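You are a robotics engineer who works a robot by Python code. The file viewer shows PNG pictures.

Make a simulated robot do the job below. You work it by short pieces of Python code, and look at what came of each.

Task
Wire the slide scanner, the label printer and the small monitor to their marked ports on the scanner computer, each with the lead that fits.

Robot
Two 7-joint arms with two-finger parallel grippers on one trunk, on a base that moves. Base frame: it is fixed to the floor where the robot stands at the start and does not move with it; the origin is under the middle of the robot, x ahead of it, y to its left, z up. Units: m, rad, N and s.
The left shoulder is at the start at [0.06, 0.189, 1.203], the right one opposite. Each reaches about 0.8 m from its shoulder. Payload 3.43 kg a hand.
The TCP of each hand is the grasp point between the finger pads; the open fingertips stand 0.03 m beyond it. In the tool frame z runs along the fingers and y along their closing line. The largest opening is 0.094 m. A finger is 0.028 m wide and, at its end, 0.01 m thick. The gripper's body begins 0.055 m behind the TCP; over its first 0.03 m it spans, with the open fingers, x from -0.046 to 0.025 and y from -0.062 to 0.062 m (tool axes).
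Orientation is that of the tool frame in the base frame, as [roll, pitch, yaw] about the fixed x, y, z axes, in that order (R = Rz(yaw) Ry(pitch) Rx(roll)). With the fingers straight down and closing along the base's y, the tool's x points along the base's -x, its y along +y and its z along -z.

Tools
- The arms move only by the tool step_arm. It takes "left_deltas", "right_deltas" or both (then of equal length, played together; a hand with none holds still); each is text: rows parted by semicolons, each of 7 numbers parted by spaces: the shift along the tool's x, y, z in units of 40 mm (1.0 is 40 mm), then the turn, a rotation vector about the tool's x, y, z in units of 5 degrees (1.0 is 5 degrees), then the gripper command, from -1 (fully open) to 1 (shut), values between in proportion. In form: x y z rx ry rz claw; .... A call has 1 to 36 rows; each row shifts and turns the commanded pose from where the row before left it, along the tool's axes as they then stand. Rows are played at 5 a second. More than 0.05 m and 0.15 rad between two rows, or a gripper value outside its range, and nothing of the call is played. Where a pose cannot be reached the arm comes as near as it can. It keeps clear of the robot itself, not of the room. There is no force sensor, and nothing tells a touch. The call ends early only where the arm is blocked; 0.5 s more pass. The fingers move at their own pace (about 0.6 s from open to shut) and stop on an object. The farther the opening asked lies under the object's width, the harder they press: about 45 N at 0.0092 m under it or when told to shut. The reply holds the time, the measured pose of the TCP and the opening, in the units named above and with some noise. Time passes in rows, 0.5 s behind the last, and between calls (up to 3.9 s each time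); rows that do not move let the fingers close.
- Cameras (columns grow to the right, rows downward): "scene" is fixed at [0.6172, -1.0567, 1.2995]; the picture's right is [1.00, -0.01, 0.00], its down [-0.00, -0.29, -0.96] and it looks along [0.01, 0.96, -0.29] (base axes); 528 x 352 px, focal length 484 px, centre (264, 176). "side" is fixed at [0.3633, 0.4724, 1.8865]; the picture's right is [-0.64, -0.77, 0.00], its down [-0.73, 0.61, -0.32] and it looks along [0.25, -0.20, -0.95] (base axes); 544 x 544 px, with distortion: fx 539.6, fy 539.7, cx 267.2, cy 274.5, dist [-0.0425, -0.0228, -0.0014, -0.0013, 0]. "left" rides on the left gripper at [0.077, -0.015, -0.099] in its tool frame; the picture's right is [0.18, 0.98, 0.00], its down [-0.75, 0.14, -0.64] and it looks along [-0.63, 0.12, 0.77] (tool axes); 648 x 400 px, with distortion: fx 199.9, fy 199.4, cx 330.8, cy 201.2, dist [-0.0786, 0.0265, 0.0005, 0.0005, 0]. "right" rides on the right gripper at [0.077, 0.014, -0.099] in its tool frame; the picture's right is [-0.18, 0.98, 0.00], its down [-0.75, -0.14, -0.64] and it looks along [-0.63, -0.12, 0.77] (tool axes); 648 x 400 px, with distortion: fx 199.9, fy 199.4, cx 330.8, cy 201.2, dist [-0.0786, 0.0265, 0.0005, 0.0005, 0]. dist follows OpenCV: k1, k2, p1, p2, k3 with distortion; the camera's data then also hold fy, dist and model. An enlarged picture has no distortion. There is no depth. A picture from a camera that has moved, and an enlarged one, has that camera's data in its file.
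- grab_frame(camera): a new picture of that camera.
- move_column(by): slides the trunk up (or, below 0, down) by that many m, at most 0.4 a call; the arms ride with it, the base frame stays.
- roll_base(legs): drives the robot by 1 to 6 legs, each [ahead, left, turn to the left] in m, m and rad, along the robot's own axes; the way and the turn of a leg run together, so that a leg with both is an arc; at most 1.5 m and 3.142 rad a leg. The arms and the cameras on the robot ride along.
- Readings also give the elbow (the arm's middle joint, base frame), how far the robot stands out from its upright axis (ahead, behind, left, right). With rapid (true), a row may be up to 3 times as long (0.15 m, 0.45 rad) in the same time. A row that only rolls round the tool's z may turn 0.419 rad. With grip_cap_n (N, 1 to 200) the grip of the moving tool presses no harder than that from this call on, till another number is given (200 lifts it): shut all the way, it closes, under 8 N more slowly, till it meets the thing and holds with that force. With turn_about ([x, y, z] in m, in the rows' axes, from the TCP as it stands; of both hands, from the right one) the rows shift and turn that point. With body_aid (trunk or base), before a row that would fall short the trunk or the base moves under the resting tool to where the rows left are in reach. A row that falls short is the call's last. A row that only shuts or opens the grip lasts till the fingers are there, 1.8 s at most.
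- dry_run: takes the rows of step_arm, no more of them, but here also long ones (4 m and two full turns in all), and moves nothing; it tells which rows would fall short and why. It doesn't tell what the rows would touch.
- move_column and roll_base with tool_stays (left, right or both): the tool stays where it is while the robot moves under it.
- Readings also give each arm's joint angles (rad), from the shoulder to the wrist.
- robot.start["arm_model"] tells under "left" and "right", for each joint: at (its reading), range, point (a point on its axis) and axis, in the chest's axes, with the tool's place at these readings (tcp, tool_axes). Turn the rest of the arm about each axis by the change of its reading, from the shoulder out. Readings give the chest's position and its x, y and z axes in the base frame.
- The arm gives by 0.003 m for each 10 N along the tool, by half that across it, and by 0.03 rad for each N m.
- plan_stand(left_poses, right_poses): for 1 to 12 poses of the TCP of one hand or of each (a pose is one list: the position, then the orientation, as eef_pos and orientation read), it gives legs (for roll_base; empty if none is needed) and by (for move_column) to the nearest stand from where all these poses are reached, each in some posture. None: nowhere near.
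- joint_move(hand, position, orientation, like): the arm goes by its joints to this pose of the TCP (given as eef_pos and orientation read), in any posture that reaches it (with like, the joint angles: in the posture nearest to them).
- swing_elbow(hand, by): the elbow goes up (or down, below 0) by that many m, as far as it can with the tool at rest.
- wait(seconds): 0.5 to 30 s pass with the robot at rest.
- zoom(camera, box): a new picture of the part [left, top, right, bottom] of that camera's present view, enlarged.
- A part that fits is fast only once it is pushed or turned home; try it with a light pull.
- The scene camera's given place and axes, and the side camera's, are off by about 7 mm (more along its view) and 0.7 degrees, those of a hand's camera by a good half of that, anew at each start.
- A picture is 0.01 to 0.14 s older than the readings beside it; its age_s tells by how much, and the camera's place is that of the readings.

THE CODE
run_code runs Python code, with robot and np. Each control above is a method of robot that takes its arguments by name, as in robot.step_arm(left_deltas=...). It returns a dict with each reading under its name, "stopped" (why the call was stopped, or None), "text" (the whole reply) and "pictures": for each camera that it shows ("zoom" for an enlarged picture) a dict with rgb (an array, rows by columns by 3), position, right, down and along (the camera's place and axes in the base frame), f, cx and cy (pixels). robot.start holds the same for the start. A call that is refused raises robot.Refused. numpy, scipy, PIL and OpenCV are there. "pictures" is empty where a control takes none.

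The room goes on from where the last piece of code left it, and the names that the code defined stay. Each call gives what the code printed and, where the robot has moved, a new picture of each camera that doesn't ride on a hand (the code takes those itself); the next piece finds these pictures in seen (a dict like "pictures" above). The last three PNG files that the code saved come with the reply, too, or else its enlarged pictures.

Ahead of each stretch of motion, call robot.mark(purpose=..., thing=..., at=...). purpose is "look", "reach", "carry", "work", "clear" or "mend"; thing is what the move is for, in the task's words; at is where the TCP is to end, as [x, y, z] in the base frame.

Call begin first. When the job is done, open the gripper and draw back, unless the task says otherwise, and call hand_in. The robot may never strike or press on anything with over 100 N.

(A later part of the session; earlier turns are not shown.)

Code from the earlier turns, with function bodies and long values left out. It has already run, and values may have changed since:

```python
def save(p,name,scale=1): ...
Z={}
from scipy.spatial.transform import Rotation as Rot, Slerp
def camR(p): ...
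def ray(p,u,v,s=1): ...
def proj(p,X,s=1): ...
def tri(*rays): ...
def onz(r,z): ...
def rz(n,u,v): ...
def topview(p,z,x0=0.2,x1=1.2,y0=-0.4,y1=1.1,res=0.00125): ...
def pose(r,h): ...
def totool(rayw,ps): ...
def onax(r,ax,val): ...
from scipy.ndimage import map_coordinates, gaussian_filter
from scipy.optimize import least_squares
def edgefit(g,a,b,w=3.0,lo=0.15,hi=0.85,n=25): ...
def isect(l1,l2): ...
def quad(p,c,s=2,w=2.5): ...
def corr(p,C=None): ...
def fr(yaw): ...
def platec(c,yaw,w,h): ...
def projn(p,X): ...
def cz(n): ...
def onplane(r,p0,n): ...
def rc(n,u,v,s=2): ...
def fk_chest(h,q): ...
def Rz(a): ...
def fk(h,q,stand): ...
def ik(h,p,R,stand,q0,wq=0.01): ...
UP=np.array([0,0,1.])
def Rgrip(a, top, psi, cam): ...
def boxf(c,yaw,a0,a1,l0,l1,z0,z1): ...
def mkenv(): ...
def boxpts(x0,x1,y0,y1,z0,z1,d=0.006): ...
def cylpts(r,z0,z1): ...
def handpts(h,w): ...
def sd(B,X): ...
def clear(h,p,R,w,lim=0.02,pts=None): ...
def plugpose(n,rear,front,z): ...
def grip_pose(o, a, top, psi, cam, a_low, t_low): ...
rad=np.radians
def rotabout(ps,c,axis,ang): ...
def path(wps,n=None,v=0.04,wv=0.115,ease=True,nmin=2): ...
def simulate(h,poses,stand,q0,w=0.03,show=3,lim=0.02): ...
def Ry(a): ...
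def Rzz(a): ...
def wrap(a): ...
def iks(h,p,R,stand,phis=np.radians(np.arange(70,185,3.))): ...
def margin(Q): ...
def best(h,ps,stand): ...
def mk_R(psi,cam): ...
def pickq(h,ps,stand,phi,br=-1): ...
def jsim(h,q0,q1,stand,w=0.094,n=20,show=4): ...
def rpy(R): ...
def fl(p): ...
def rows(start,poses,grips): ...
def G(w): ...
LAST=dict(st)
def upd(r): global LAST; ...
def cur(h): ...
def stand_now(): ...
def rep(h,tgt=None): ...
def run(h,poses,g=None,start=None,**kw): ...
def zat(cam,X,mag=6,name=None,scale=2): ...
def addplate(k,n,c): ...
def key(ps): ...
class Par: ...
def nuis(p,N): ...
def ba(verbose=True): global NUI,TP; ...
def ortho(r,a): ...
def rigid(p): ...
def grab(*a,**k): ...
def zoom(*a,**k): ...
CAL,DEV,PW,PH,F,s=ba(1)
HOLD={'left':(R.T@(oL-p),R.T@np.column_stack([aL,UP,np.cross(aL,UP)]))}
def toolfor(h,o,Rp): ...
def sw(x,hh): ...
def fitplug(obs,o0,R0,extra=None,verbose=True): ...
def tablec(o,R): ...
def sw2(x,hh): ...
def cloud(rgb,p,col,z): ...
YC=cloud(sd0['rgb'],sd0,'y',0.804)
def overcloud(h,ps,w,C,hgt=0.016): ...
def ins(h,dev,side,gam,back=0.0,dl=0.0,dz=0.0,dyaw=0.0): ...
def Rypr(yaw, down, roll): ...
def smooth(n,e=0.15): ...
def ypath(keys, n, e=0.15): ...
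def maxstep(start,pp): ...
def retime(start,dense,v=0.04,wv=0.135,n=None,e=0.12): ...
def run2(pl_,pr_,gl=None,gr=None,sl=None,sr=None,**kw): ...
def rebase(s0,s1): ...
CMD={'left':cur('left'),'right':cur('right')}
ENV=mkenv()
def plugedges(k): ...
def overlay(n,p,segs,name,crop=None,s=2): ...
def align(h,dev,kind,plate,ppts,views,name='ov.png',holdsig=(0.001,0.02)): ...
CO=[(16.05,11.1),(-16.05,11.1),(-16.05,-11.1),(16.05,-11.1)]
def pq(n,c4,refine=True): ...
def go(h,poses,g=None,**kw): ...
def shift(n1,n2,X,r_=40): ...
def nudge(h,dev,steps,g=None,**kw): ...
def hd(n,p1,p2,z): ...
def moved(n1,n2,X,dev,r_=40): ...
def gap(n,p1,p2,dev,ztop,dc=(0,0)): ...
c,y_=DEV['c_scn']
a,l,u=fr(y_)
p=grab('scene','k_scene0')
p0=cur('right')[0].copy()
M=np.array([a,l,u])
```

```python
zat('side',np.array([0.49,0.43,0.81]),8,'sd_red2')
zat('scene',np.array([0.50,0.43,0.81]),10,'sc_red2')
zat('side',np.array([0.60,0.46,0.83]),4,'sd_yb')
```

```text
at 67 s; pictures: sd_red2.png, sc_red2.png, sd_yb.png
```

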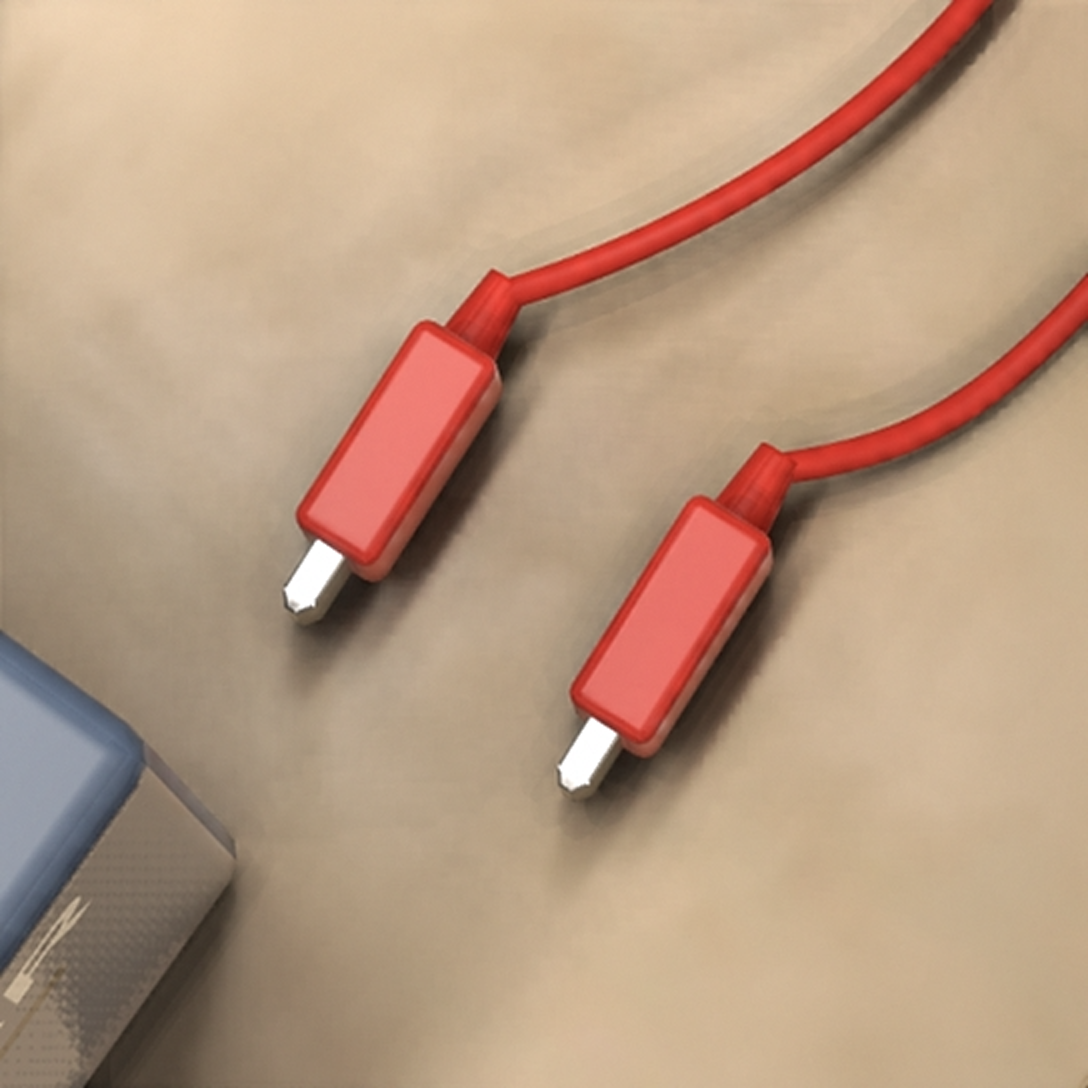

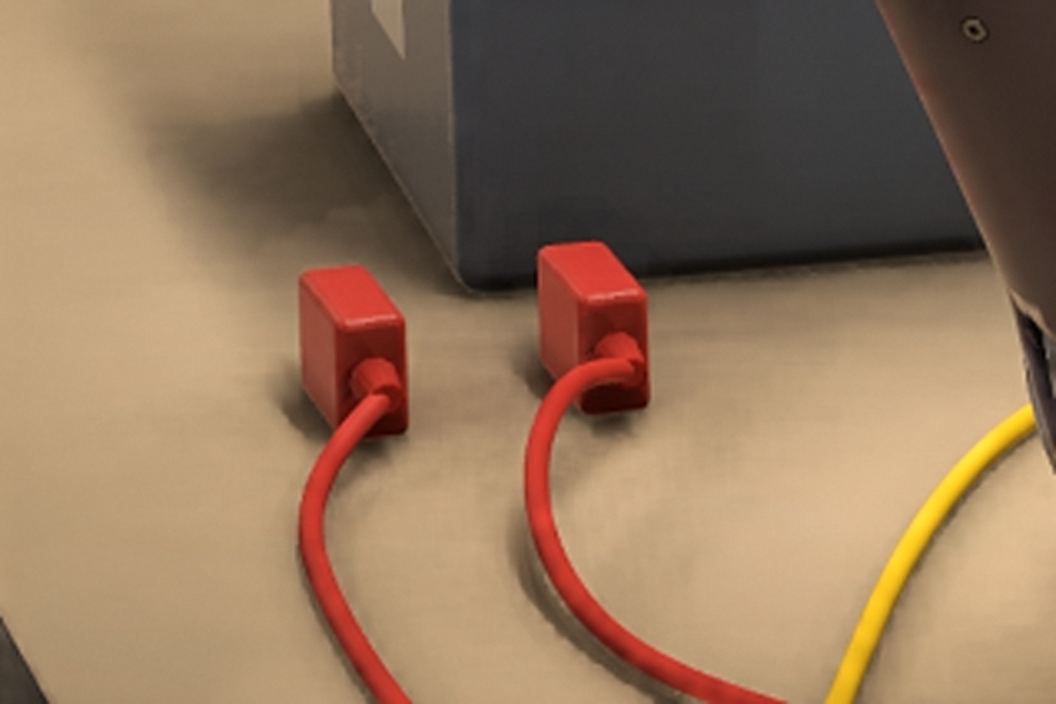

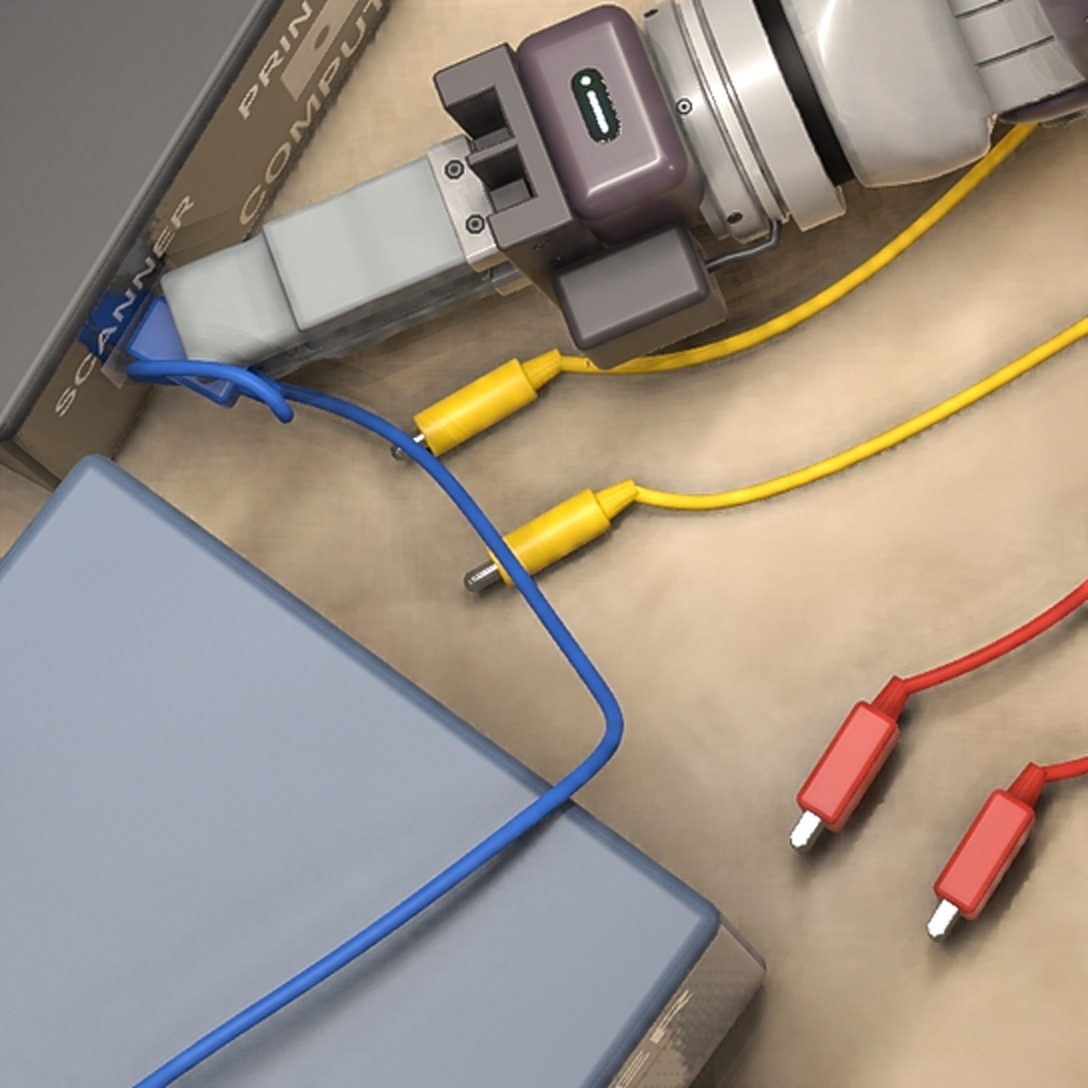

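```python
R1=plugpose('sd_red2',(461,340),(332,545),0.8195); R2=plugpose('sd_red2',(734,514),(607,721),0.8195)
print(R1[0],np.degrees(R1[1]),R1[2]); print(R2[0],np.degrees(R2[1]),R2[2])
# check with scene
for X in (R1[0],R2[0]): print(proj(cz('sc_red2'),X,2))
st=stand_now(); q0=np.array(LAST['right_joint angles'])
o1=np.r_[R1[0][:2],0.810]; a1=fr(R1[1])[0]
psi=35
g1=grip_pose(o1,a1,UP,rad(psi),1,-0.020,-0.008); print(g1[0], best('right',g1,st))
Rp0=np.column_stack([a1,UP,np.cross(a1,UP)])
Hold_r=(g1[1].T@(o1-g1[0]),g1[1].T@Rp0); print(Hold_r)
HB=HOLD['right']; HOLD['right']=Hold_r
for dev in ('c_mon','mon'):
    for side in (-1,1):
        ps=ins('right',DEV[dev],side,4.5); print(dev,side,ps[0],best('right',ps,st),clear('right',*ps,0.011,0.03))
HOLD['right']=HB
```

```text
[0.5059 0.451  0.8195] 108.28478901736936 0.029479979890040076
[0.4678 0.4385 0.8195] 108.37530327104547 0.02936354115378629
[569.732  250.5411]
[332.0171 274.5193]
[0.5174 0.4163 0.8307] {1: (np.float64(0.02), array([-0.48,  1.07,  0.77,  1.06,  1.56,  0.94,  0.3 ])), -1: (np.float64(0.36), array([-0.48,  0.92,  1.3 ,  0.48, -1.74, -0.96, -2.59]))}
(array([ 0.004 , -0.    ,  0.0418]), array([[ 0.5736,  0.8192, -0.    ],
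       [ 0.    , -0.    ,  1.    ],
       [ 0.8192, -0.5736, -0.    ]]))
c_mon -1 [0.7433 0.3116 0.8437] {1: (np.float64(-0.14), array([-0.14,  1.56,  1.02, -0.1 ,  2.11,  1.09,  2.13])), -1: (np.float64(0.7), array([-0.14,  1.61,  0.31,  0.92, -0.91, -1.3 , -1.34]))} {'fing-table': 23.1, 'fing-computer': 2.9, 'body-table': 2.1, 'wrist-table': 14.8, 'cam-table': 17.2, 'wj-table': 7.8}
c_mon 1 [0.7272 0.3496 0.8437] {1: (np.float64(-0.2), array([-0.81,  1.66,  0.84, -0.07, -1.95,  1.16, -2.23])), -1: (np.float64(0.72), array([-0.81,  1.67,  0.27,  0.79,  1.09, -1.29,  1.22]))} {'fing-table': 23.1, 'fing-computer': 2.9, 'body-table': 2.1, 'wrist-table': 14.8, 'wj-table': 7.8}
mon -1 [0.8283 0.0181 0.8437] {} {'fing-table': 23.1, 'fing-monbase': 2.9, 'body-table': 2.1, 'wrist-table': 14.8, 'cam-table': 17.2, 'wj-table': 7.8}
mon 1 [0.8019 0.0498 0.8437] {1: (np.float64(-0.04), array([ 0.13,  1.38,  1.22,  0.04,  2.89,  1.  , -1.45])), -1: (np.float64(0.72), array([ 0.13,  1.4 ,  0.74,  0.76, -0.23, -1.25,  1.63]))} {'fing-table': 23.1, 'fing-monbase': 2.9, 'body-table': 2.1, 'wrist-table': 14.8, 'wj-table': 7.8}
at 67 s; pictures: none, as the robot has not moved
```

```python
g1=grip_pose(o1,a1,UP,rad(35),1,-0.0208,-0.008)
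pre1=(g1[0]-g1[1][:,2]*0.04+UP*0.006,g1[1])
pn=CMD['right'][0]+a*0.0018; Rn=CMD['right'][1]; zt=Rn[:,2]
print(np.degrees(np.arctan2(zt[1],zt[0])),np.degrees(np.arcsin(-zt[2])),np.degrees(Rot.from_matrix(Rypr(72.64,5.0,-270).T@Rn).as_rotvec()))
zh=np.array([zt[0],zt[1],0]); zh/=np.linalg.norm(zh)
keys=[(0,pn,72.64,5.0,-270),(0.13,pn-zh*0.016+UP*0.004,72.8,8,-270),(0.27,pn-zh*0.042+UP*0.013,74,14,-271),
      (0.5,np.array([0.640,0.390,0.895]),84,26,-295),(0.78,np.array([0.565,0.378,0.895]),101,34,-342),(1,pre1[0],np.degrees(R1[1]),35,-360)]
dense=ypath(keys,200,1e-3)
pp=retime((pn,Rn),dense,v=0.02,wv=0.125)
pp=[(pn,Rn)]*2+pp
print(len(pp),maxstep(CMD['right'],pp))
simulate('right',pp,st,q0,w=0.026,show=2)
print([round(overcloud('right',ps,0.026,YC,0.006),3) for ps in pp[:8]])
print([np.round((ps[0]+ps[1][:,2]*0.03),3) for ps in pp[::2]])
```

```text
72.63986166504593 5.00438626068856 [-0.0044  0.0002  0.3261]
23 (np.float64(0.01960171552208795), 0.12336236470991334)
0 [0.684 0.47  0.844] [-0.46  1.68  0.28  0.74 -0.89 -1.19 -1.23] err 0.000 0.000 jump 0.01
2 [0.683 0.465 0.845] [-0.45  1.65  0.3   0.77 -0.9  -1.19 -1.24] err 0.000 0.000 jump 0.03
4 [0.674 0.437 0.854] [-0.4   1.47  0.39  0.96 -0.96 -1.16 -1.31] err 0.000 0.000 jump 0.11
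6 [0.661 0.41  0.875] [-0.35  1.26  0.46  1.14 -1.11 -1.09 -1.44] err 0.000 0.000 jump 0.09
8 [0.648 0.395 0.892] [-0.32  1.14  0.49  1.22 -1.24 -1.04 -1.6 ] err 0.000 0.000 jump 0.08
10 [0.633 0.388 0.895] [-0.31  1.08  0.51  1.25 -1.35 -1.01 -1.77] err 0.000 0.000 jump 0.09
12 [0.615 0.384 0.895] [-0.31  1.04  0.55  1.27 -1.43 -0.99 -1.97] err 0.000 0.000 jump 0.10
14 [0.597 0.381 0.895] [-0.32  1.    0.58  1.29 -1.5  -0.97 -2.17] err 0.000 0.000 jump 0.10
16 [0.578 0.379 0.895] [-0.33  0.95  0.62  1.3  -1.57 -0.96 -2.37] err 0.000 0.000 jump 0.10
18 [0.558 0.378 0.894] [-0.35  0.92  0.66  1.3  -1.62 -0.96 -2.58] err 0.000 0.000 jump 0.11
20 [0.536 0.381 0.874] [-0.37  0.95  0.7   1.25 -1.65 -0.96 -2.8 ] err 0.000 0.000 jump 0.11
22 [0.528 0.384 0.86 ] [-0.39  0.99  0.71  1.22 -1.65 -0.96 -2.87] err 0.000 0.000 jump 0.02
closest {'fing-table': (16.2, 0), 'fing-computer': (-1.9, 0), 'body-table': (3.2, 0), 'wrist-table': (16.4, 0), 'cam-table': (18.1, 0), 'cam-computer': (11.9, 0), 'wj-table': (10.3, 0), 'arm-table': (12.2, 0)}
[np.float64(0.011), np.float64(0.011), np.float64(0.014), 1, 1, 1, 1, 1]
[array([0.693, 0.498, 0.842]), array([0.692, 0.494, 0.842]), array([0.683, 0.466, 0.848]), array([0.667, 0.438, 0.865]), array([0.652, 0.422, 0.88 ]), array([0.635, 0.414, 0.881]), array([0.615, 0.41 , 0.88 ]), array([0.595, 0.406, 0.879]), array([0.575, 0.403, 0.879]), array([0.552, 0.402, 0.877]), array([0.529, 0.405, 0.856]), array([0.52 , 0.408, 0.842])]
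at 67 s; pictures: none, as the robot has not moved
```

```python
pp=retime((pn,Rn),dense,v=0.028,wv=0.135); pp=[(pn,Rn)]*2+pp
test=pp+path([pre1,g1],n=4)
r=robot.dry_run(right_deltas=rows(CMD['right'],test,[G(0.026)]*len(test))); print(len(pp),r['text'])
```

```text
21 every row is in reach
at 67 s; pictures: scene, side
```

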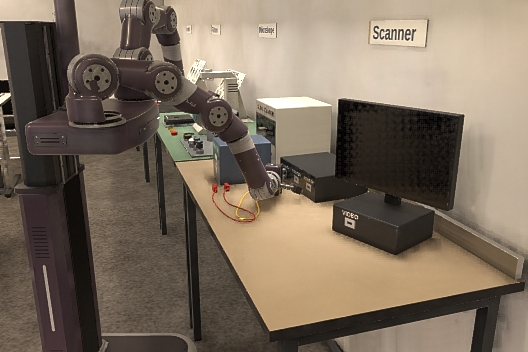

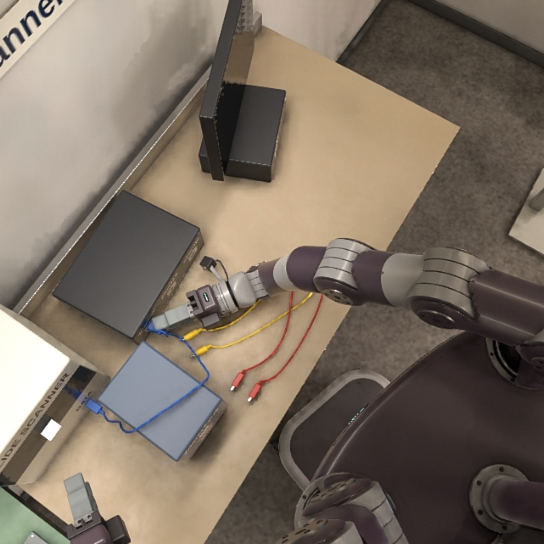

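```python
kA=[(0,pn,72.64,5.0,-270),(0.45,pn-zh*0.018+UP*0.004,72.8,8,-270),(1,pn-zh*0.048+UP*0.016,74.5,15,-272)]
ppA=retime((pn,Rn),ypath(kA,100,1e-3),n=4,e=0.2)
robot.mark(purpose='clear',thing='scanner lead (blue), computer end',at=fl(ppA[-1][0]))
go('right',[(pn,Rn),(pn,Rn)]+ppA,[1,G(0.026)]+[G(0.026)]*4)
zat('side',c-a*0.012,10,'pl2')
print(moved('pl1','pl2',c-a*0.002+l*0.002+u*0.0045,DEV['c_scn'],20))
zat('side',np.array([0.60,0.46,0.83]),4,'sd_yb')
```

```text
right p=[0.6682 0.4239 0.8608] w=0.0266 q=[-0.38  1.37  0.44  1.03 -1.02 -1.14 -1.34] err mm [-1.5  0.2  0.4] deg [ 0.22 -0.02  0.09] | stand [0.1697 0.2691 0.002  1.2006] t 69.4 stopped None
(array([-14.15,  23.13]), 0.85)
at 69 s; pictures: scene, side, pl2.png, sd_yb.png
```

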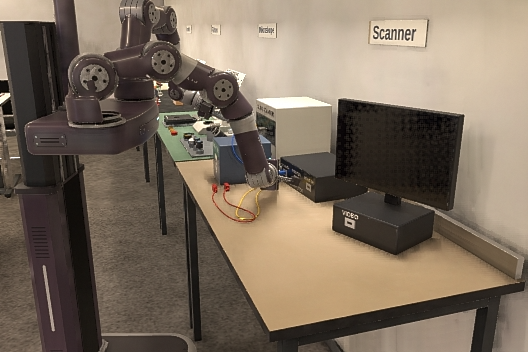

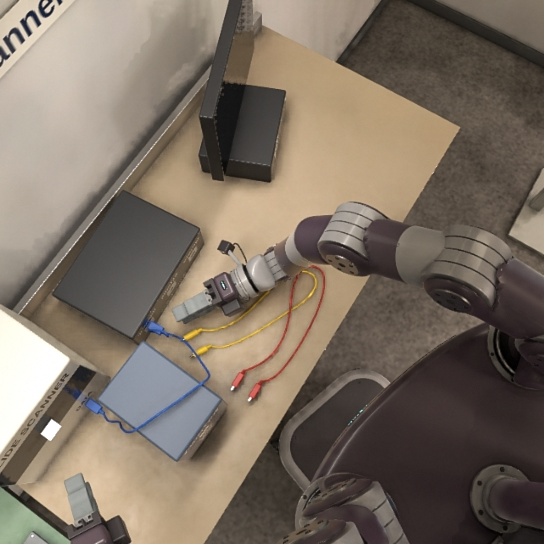

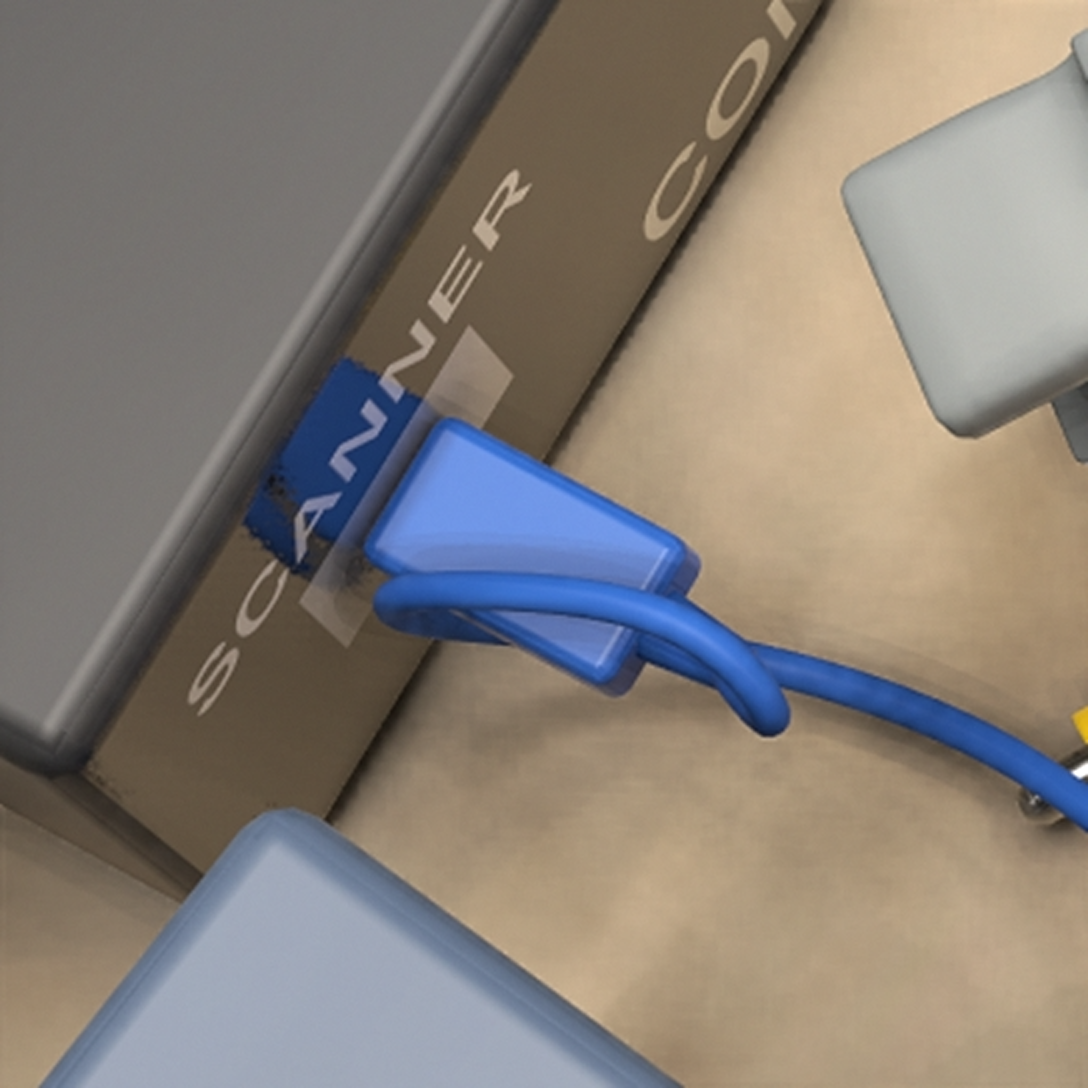

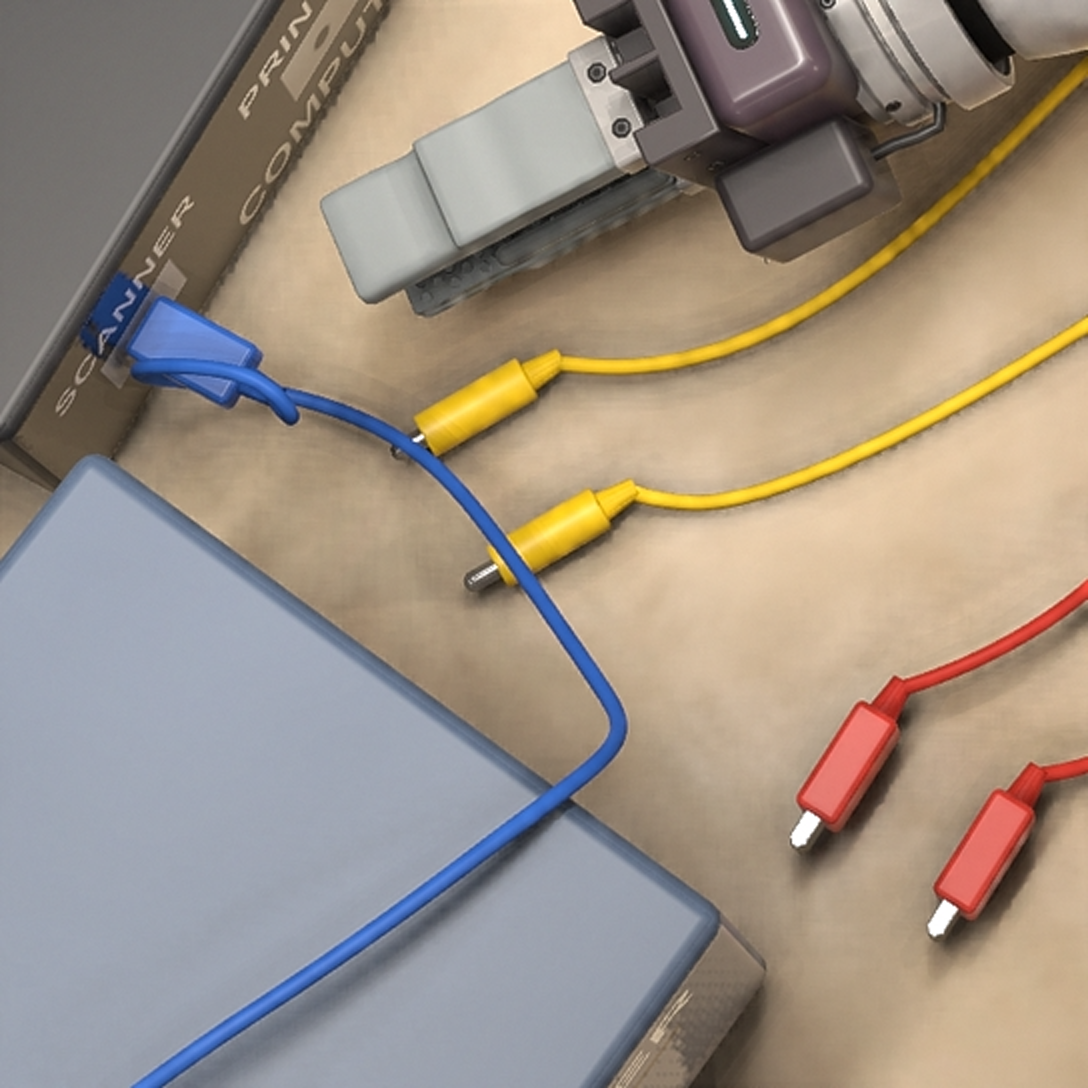

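```python
kB=[(0,CMD['right'][0],74.5,15,-272),(0.3,np.array([0.640,0.392,0.890]),84,25,-297),(0.72,np.array([0.565,0.378,0.890]),101,34,-343),(1,pre1[0],np.degrees(R1[1]),35,-360)]
ppB=retime(CMD['right'],ypath(kB,200,1e-3),v=0.035,wv=0.135)
print(len(ppB),maxstep(CMD['right'],ppB))
robot.mark(purpose='reach',thing='monitor lead (red), first plug',at=fl(g1[0]))
go('right',ppB,G(0.026))
p=grab('right','r30'); save(p,'r30.png',2)
zat('right',o1-a1*0.015,4,'r30z')
zat('side',np.array([0.50,0.42,0.82]),6,'sd_30')
```

```text
17 (np.float64(0.015768154531927106), 0.12833540766854462)
right p=[0.5275 0.3843 0.8583] w=0.0266 q=[-0.39  1.02  0.68  1.24 -1.64 -0.97 -2.89] err mm [-0.4 -0.1 -1.3] deg [ 0.33 -0.08  0.03] | stand [0.1697 0.2691 0.002  1.2034] t 73.4 stopped None
at 73 s; pictures: scene, side, r30.png, r30z.png, sd_30.png
```

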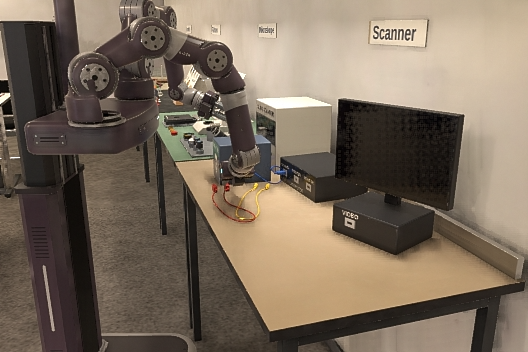

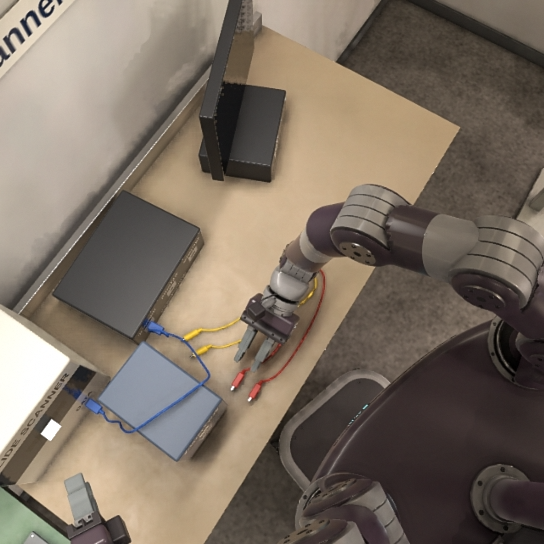

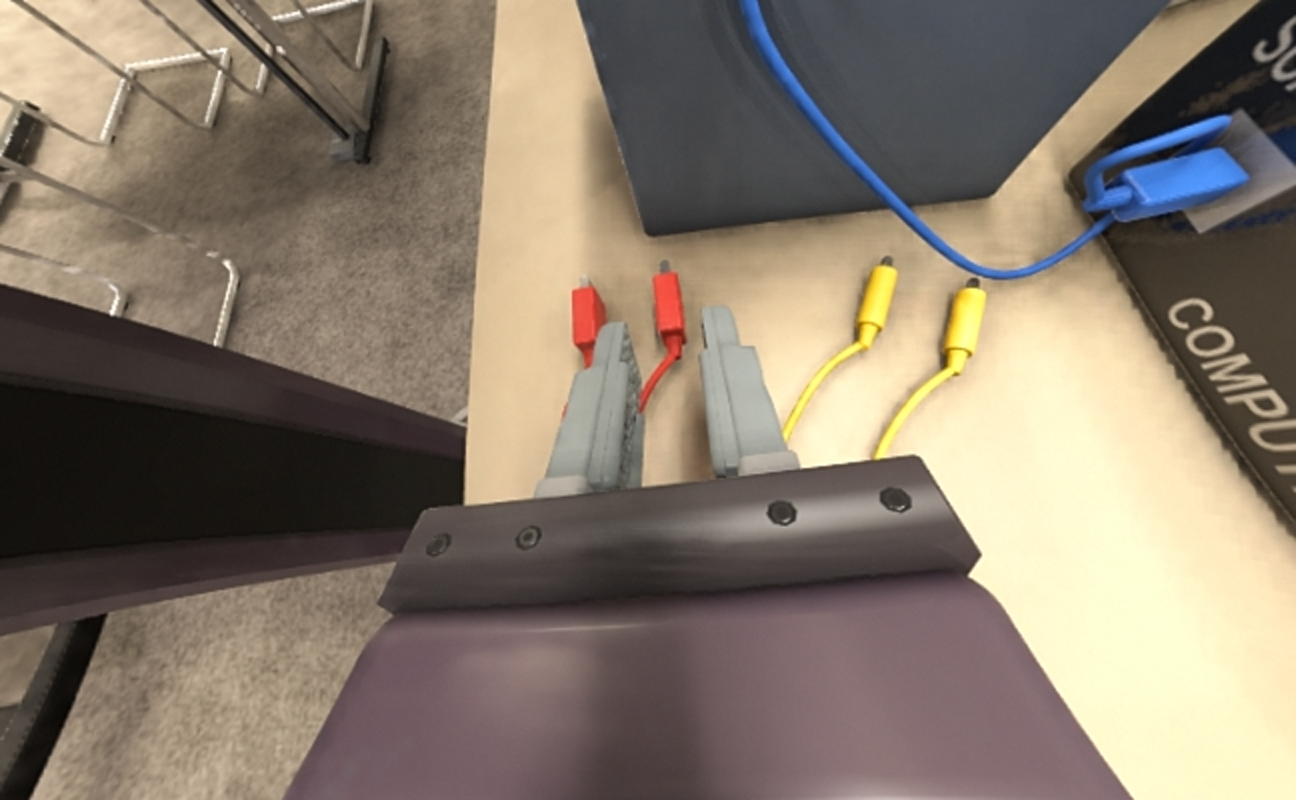

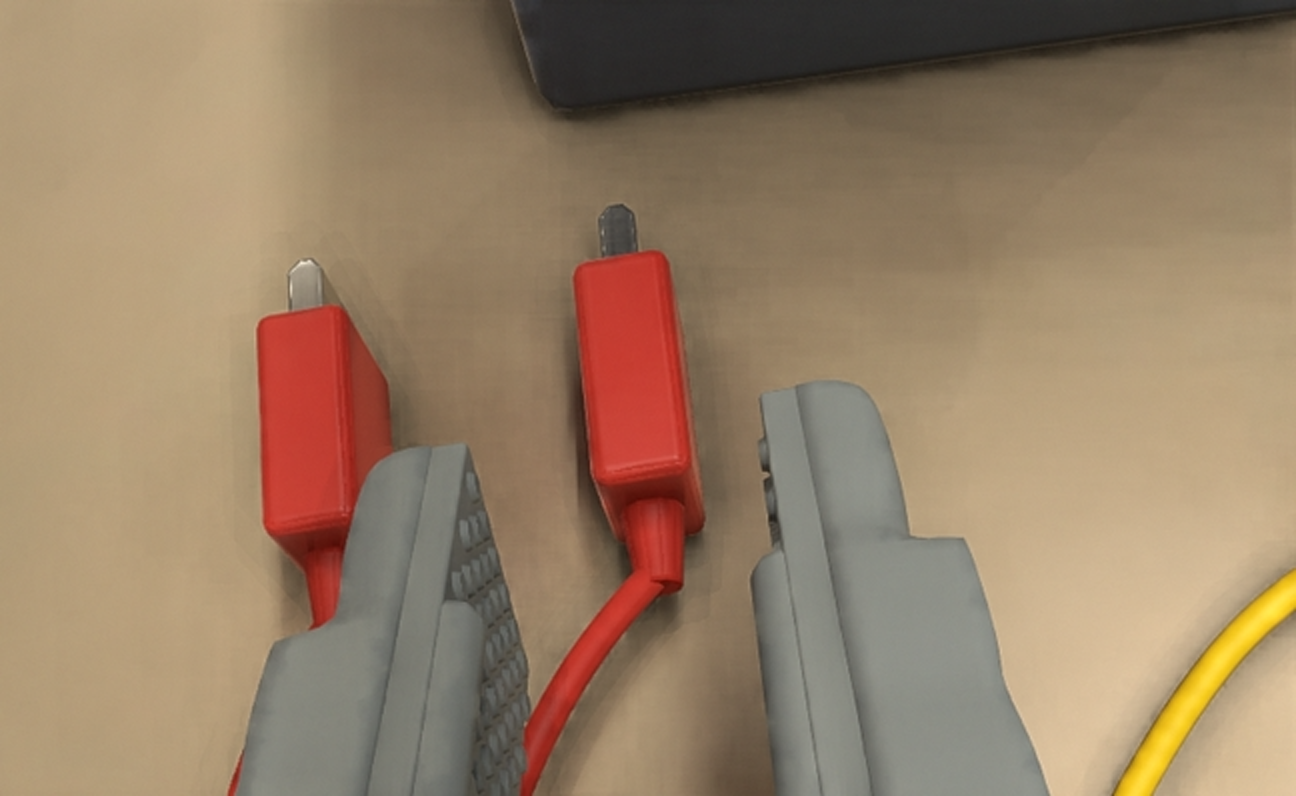

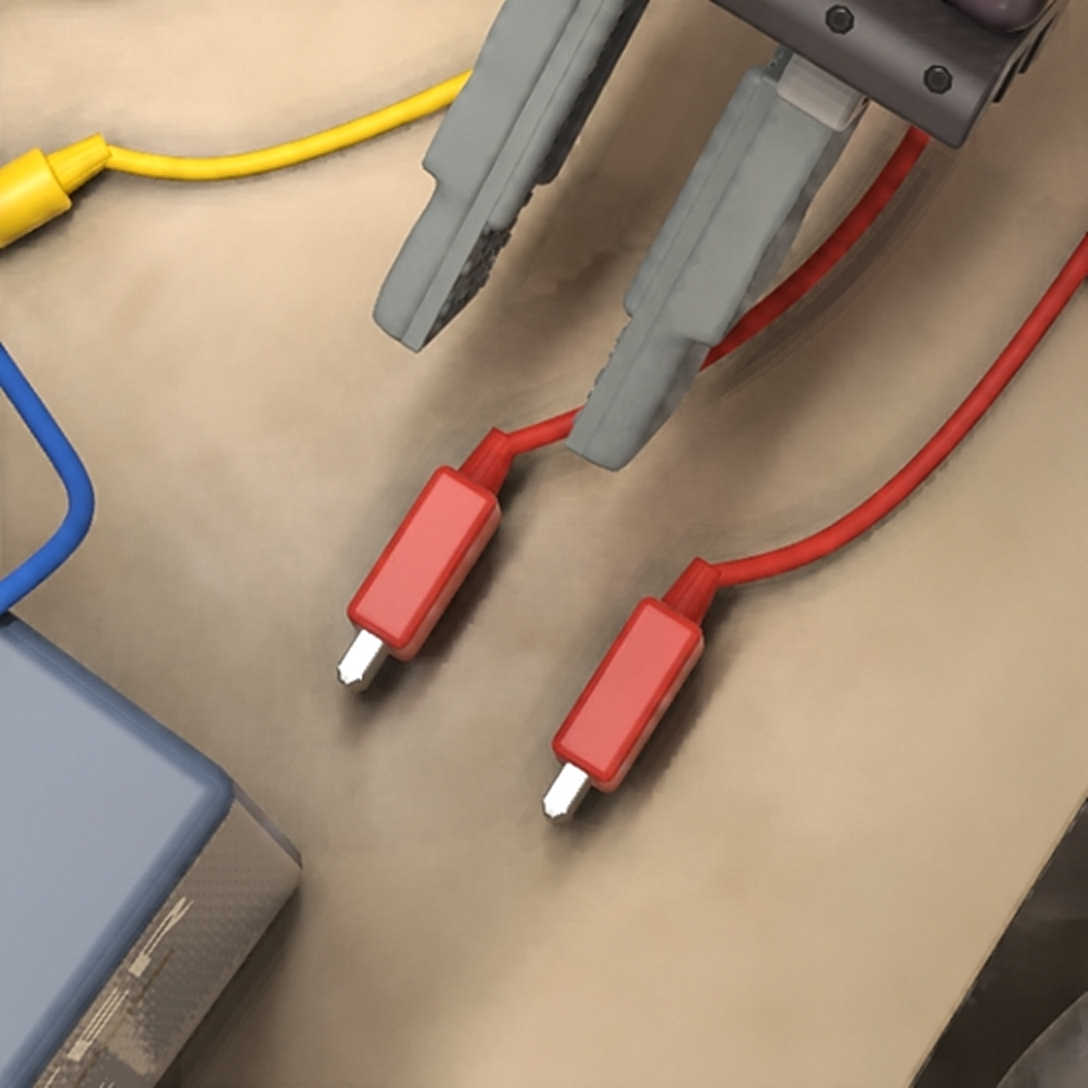

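```python
print(plugpose('r30z',(642,475),(620,256),0.8197)); print(R1)
print(plugpose('r30z',(308,527),(300,311),0.8197)); print(R2)
zat('scene',np.array([0.74,0.42,0.84]),8,'sc_comp2')
zat('side',np.array([0.752,0.384,0.84]),8,'sd_comp3')
zat('right',np.array([0.625,0.46,0.806]),4,'r30y')
```

```text
(array([0.5054, 0.4518, 0.8197]), np.float64(1.8751758223122201), np.float64(0.029111328867746766))
(array([0.5059, 0.451 , 0.8195]), np.float64(1.8899260981804906), np.float64(0.029479979890040076))
(array([0.4669, 0.4393, 0.8197]), np.float64(1.8752232414419856), np.float64(0.02917602531894961))
(array([0.4678, 0.4385, 0.8195]), np.float64(1.891505869927124), np.float64(0.02936354115378629))
at 73 s; pictures: sc_comp2.png, sd_comp3.png, r30y.png
```

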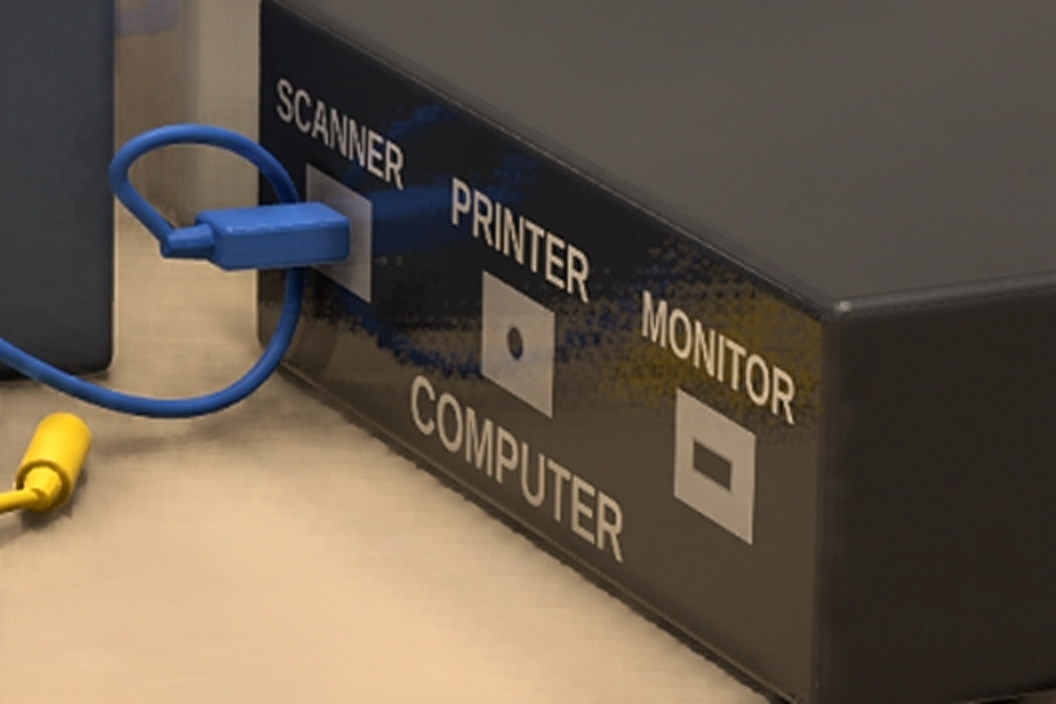

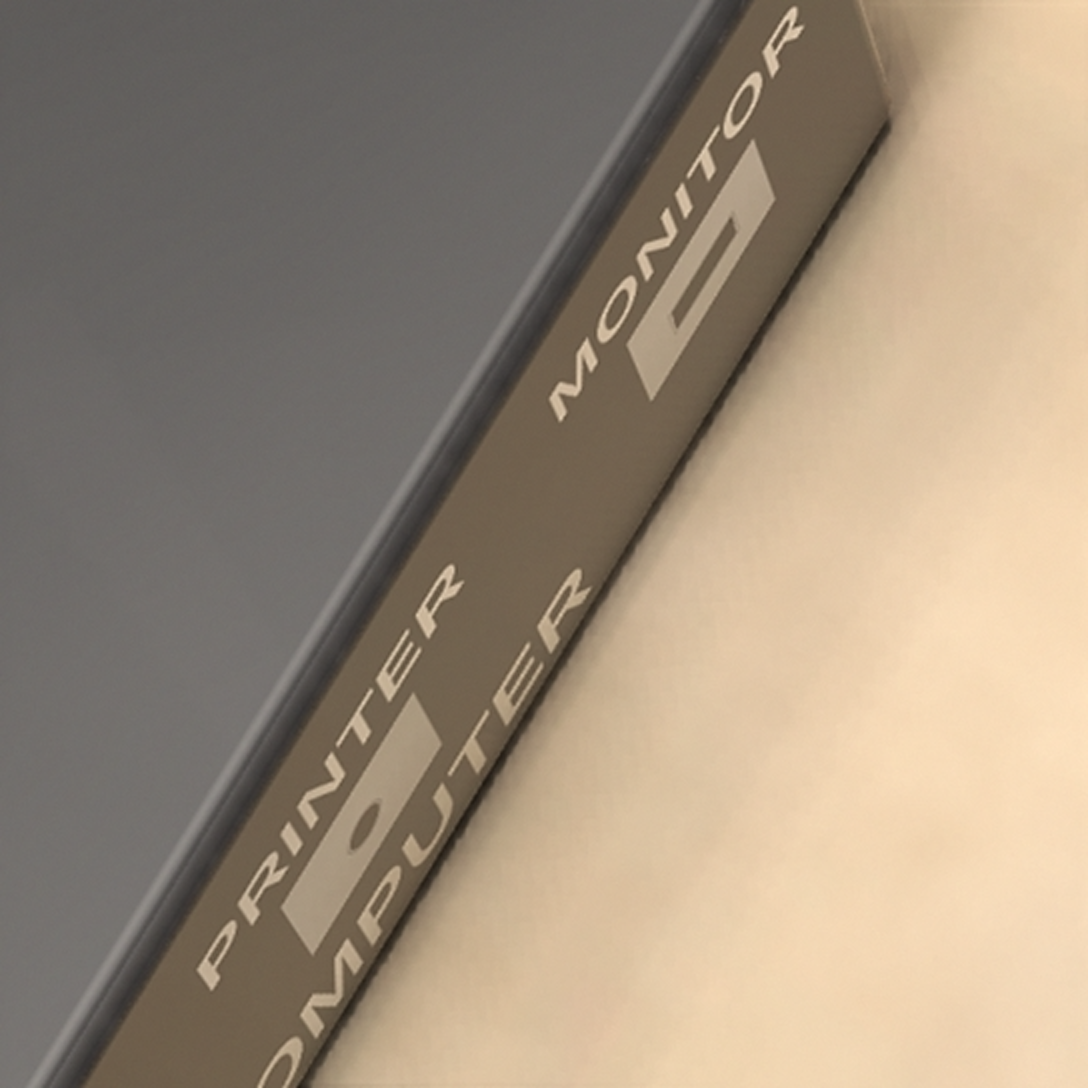

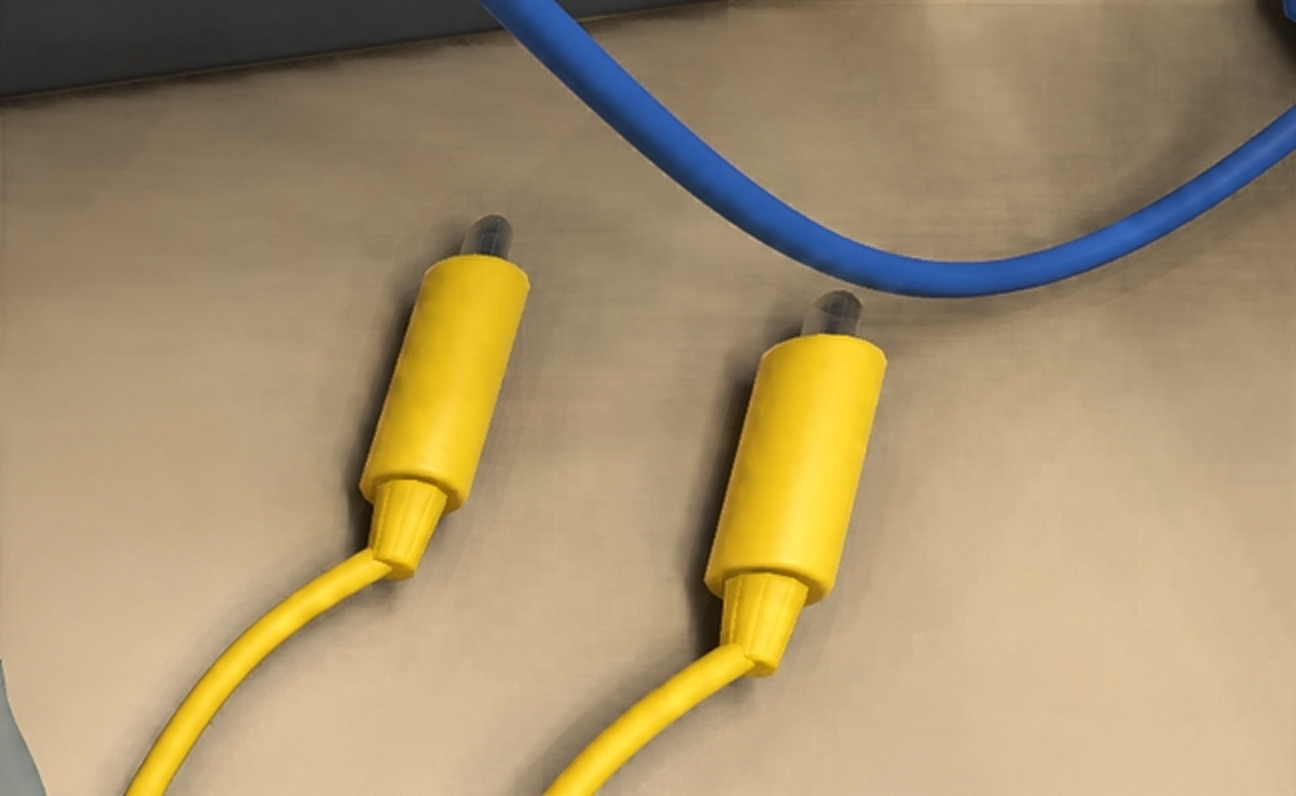

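```python
print(CO,PW,PH)
obs={'c_prn':pq('sc_comp2',[(483,269),(555,312),(553,419),(481,375)])+pq('sd_comp3',[(281,907),(415,692),(442,744),(310,957)]),
     'c_mon':pq('sc_comp2',[(676,390),(756,433),(753,545),(674,497)])+pq('sd_comp3',[(626,345),(753,139),(776,198),(651,403)])}
def fitcomp(obs):
    c0,y0=DEV['c_prn']
    def res(x):
        a_,l_,u_=fr(y0+x[3]); r=[]
        for k,off in (('c_prn',0),('c_mon',-0.0851),('c_scn',0.0851)):
            for n,(dl,du),uv in obs.get(k,[]): r+=list(proj(cz(n),c0+x[:3]+l_*(off+dl/1000)+u_*du/1000,2)-uv)
        return np.array(r)
    s=least_squares(res,np.zeros(4),x_scale=[.001]*3+[.01]); print(np.round(s.fun,1)); print(s.x[:3]*1000,np.degrees(s.x[3]))
    return c0+s.x[:3],y0+s.x[3]
cc,yy=fitcomp(obs); print(cc,np.degrees(yy))
```

```text
[(16.05, 11.1), (-16.05, 11.1), (-16.05, -11.1), (16.05, -11.1)] 0.03217758322563091 0.02225261949626962
refined [-0.   0.7  0.   1.6 -1.8 -1.   0.8 -0.9]
refined [-0.3  0.8 -1.8 -0.1  0.2 -0.1  2.5 -1.1]
refined [ 0.8 -2.7 -0.1  2.5 -1.4 -0.1  0.4 -0.9]
refined [ 0.6 -0.6  0.2 -0.9 -0.7  1.3  0.2 -0.8]
[ 0.5  0.5 -0.8 -0.5  0.6  0.7 -0.4 -0.   0.2 -0.4 -0.2  0.3 -0.2  0.2  0.2 -0.4  0.2  0.1 -0.7 -0.7  0.2  0.3 -0.4 -0.1 -0.1 -0.  -0.1  0.1 -0.1 -0.  -0.1
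 -0.1]
[ 1.1281  2.3317 -0.0667] -0.8710359894612663
[0.7368 0.4255 0.8403] 22.023417212670356
at 73 s; pictures: none, as the robot has not moved
```

```python
DEV0=dict(DEV)
def setcomp(cc,yy):
    global ENV
    a_,l_,_=fr(yy); cc=np.r_[cc[:2],0.8404]
    DEV['c_prn']=(cc,yy); DEV['c_mon']=(cc-l_*0.0851,yy); DEV['c_scn']=(cc+l_*0.0851,yy); ENV=mkenv()
setcomp(cc,yy); print(DEV)
o1=np.array([0.5058,0.4515,0.810]); yw1=rad(107.8); a1=fr(yw1)[0]
g1=grip_pose(o1,a1,UP,rad(35),1,-0.0208,-0.0078)
pp=path([CMD['right'],(g1[0]-g1[1][:,2]*0.014+UP*0.001,g1[1]),g1],n=5)
robot.mark(purpose='reach',thing='monitor lead (red), first plug',at=fl(g1[0]))
go('right',pp+[g1,g1],[G(0.026)]*6+[1],grip_cap_n=28)
zat('right',o1-a1*0.012,5,'r31z')
zat('side',np.array([0.50,0.43,0.82]),8,'sd_31')
```

```text
{'c_prn': (array([0.7368, 0.4255, 0.8404]), np.float64(0.38438114290148995)), 'prn': (array([0.4685, 0.5435, 0.8404]), np.float64(0.25671221159403657)), 'mon': (array([0.8431, 0.0573, 0.8404]), np.float64(0.6955430320558872)), 'scn': (array([0.6588, 0.6855, 0.8404]), np.float64(0.30311224793943636)), 'c_scn': (array([0.7049, 0.5044, 0.8404]), np.float64(0.38438114290148995)), 'c_mon': (array([0.7687, 0.3466, 0.8404]), np.float64(0.38438114290148995))}
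right p=[0.5178 0.4153 0.8289] w=0.0109 q=[-0.48  1.12  0.66  1.15 -1.56 -0.94 -2.88] err mm [ 0.6 -0.6 -2. ] deg [-0.01  0.05  0.22] | stand [0.1697 0.2691 0.002  1.2034] t 75.7 stopped None
at 76 s; pictures: scene, side, r31z.png, sd_31.png
```

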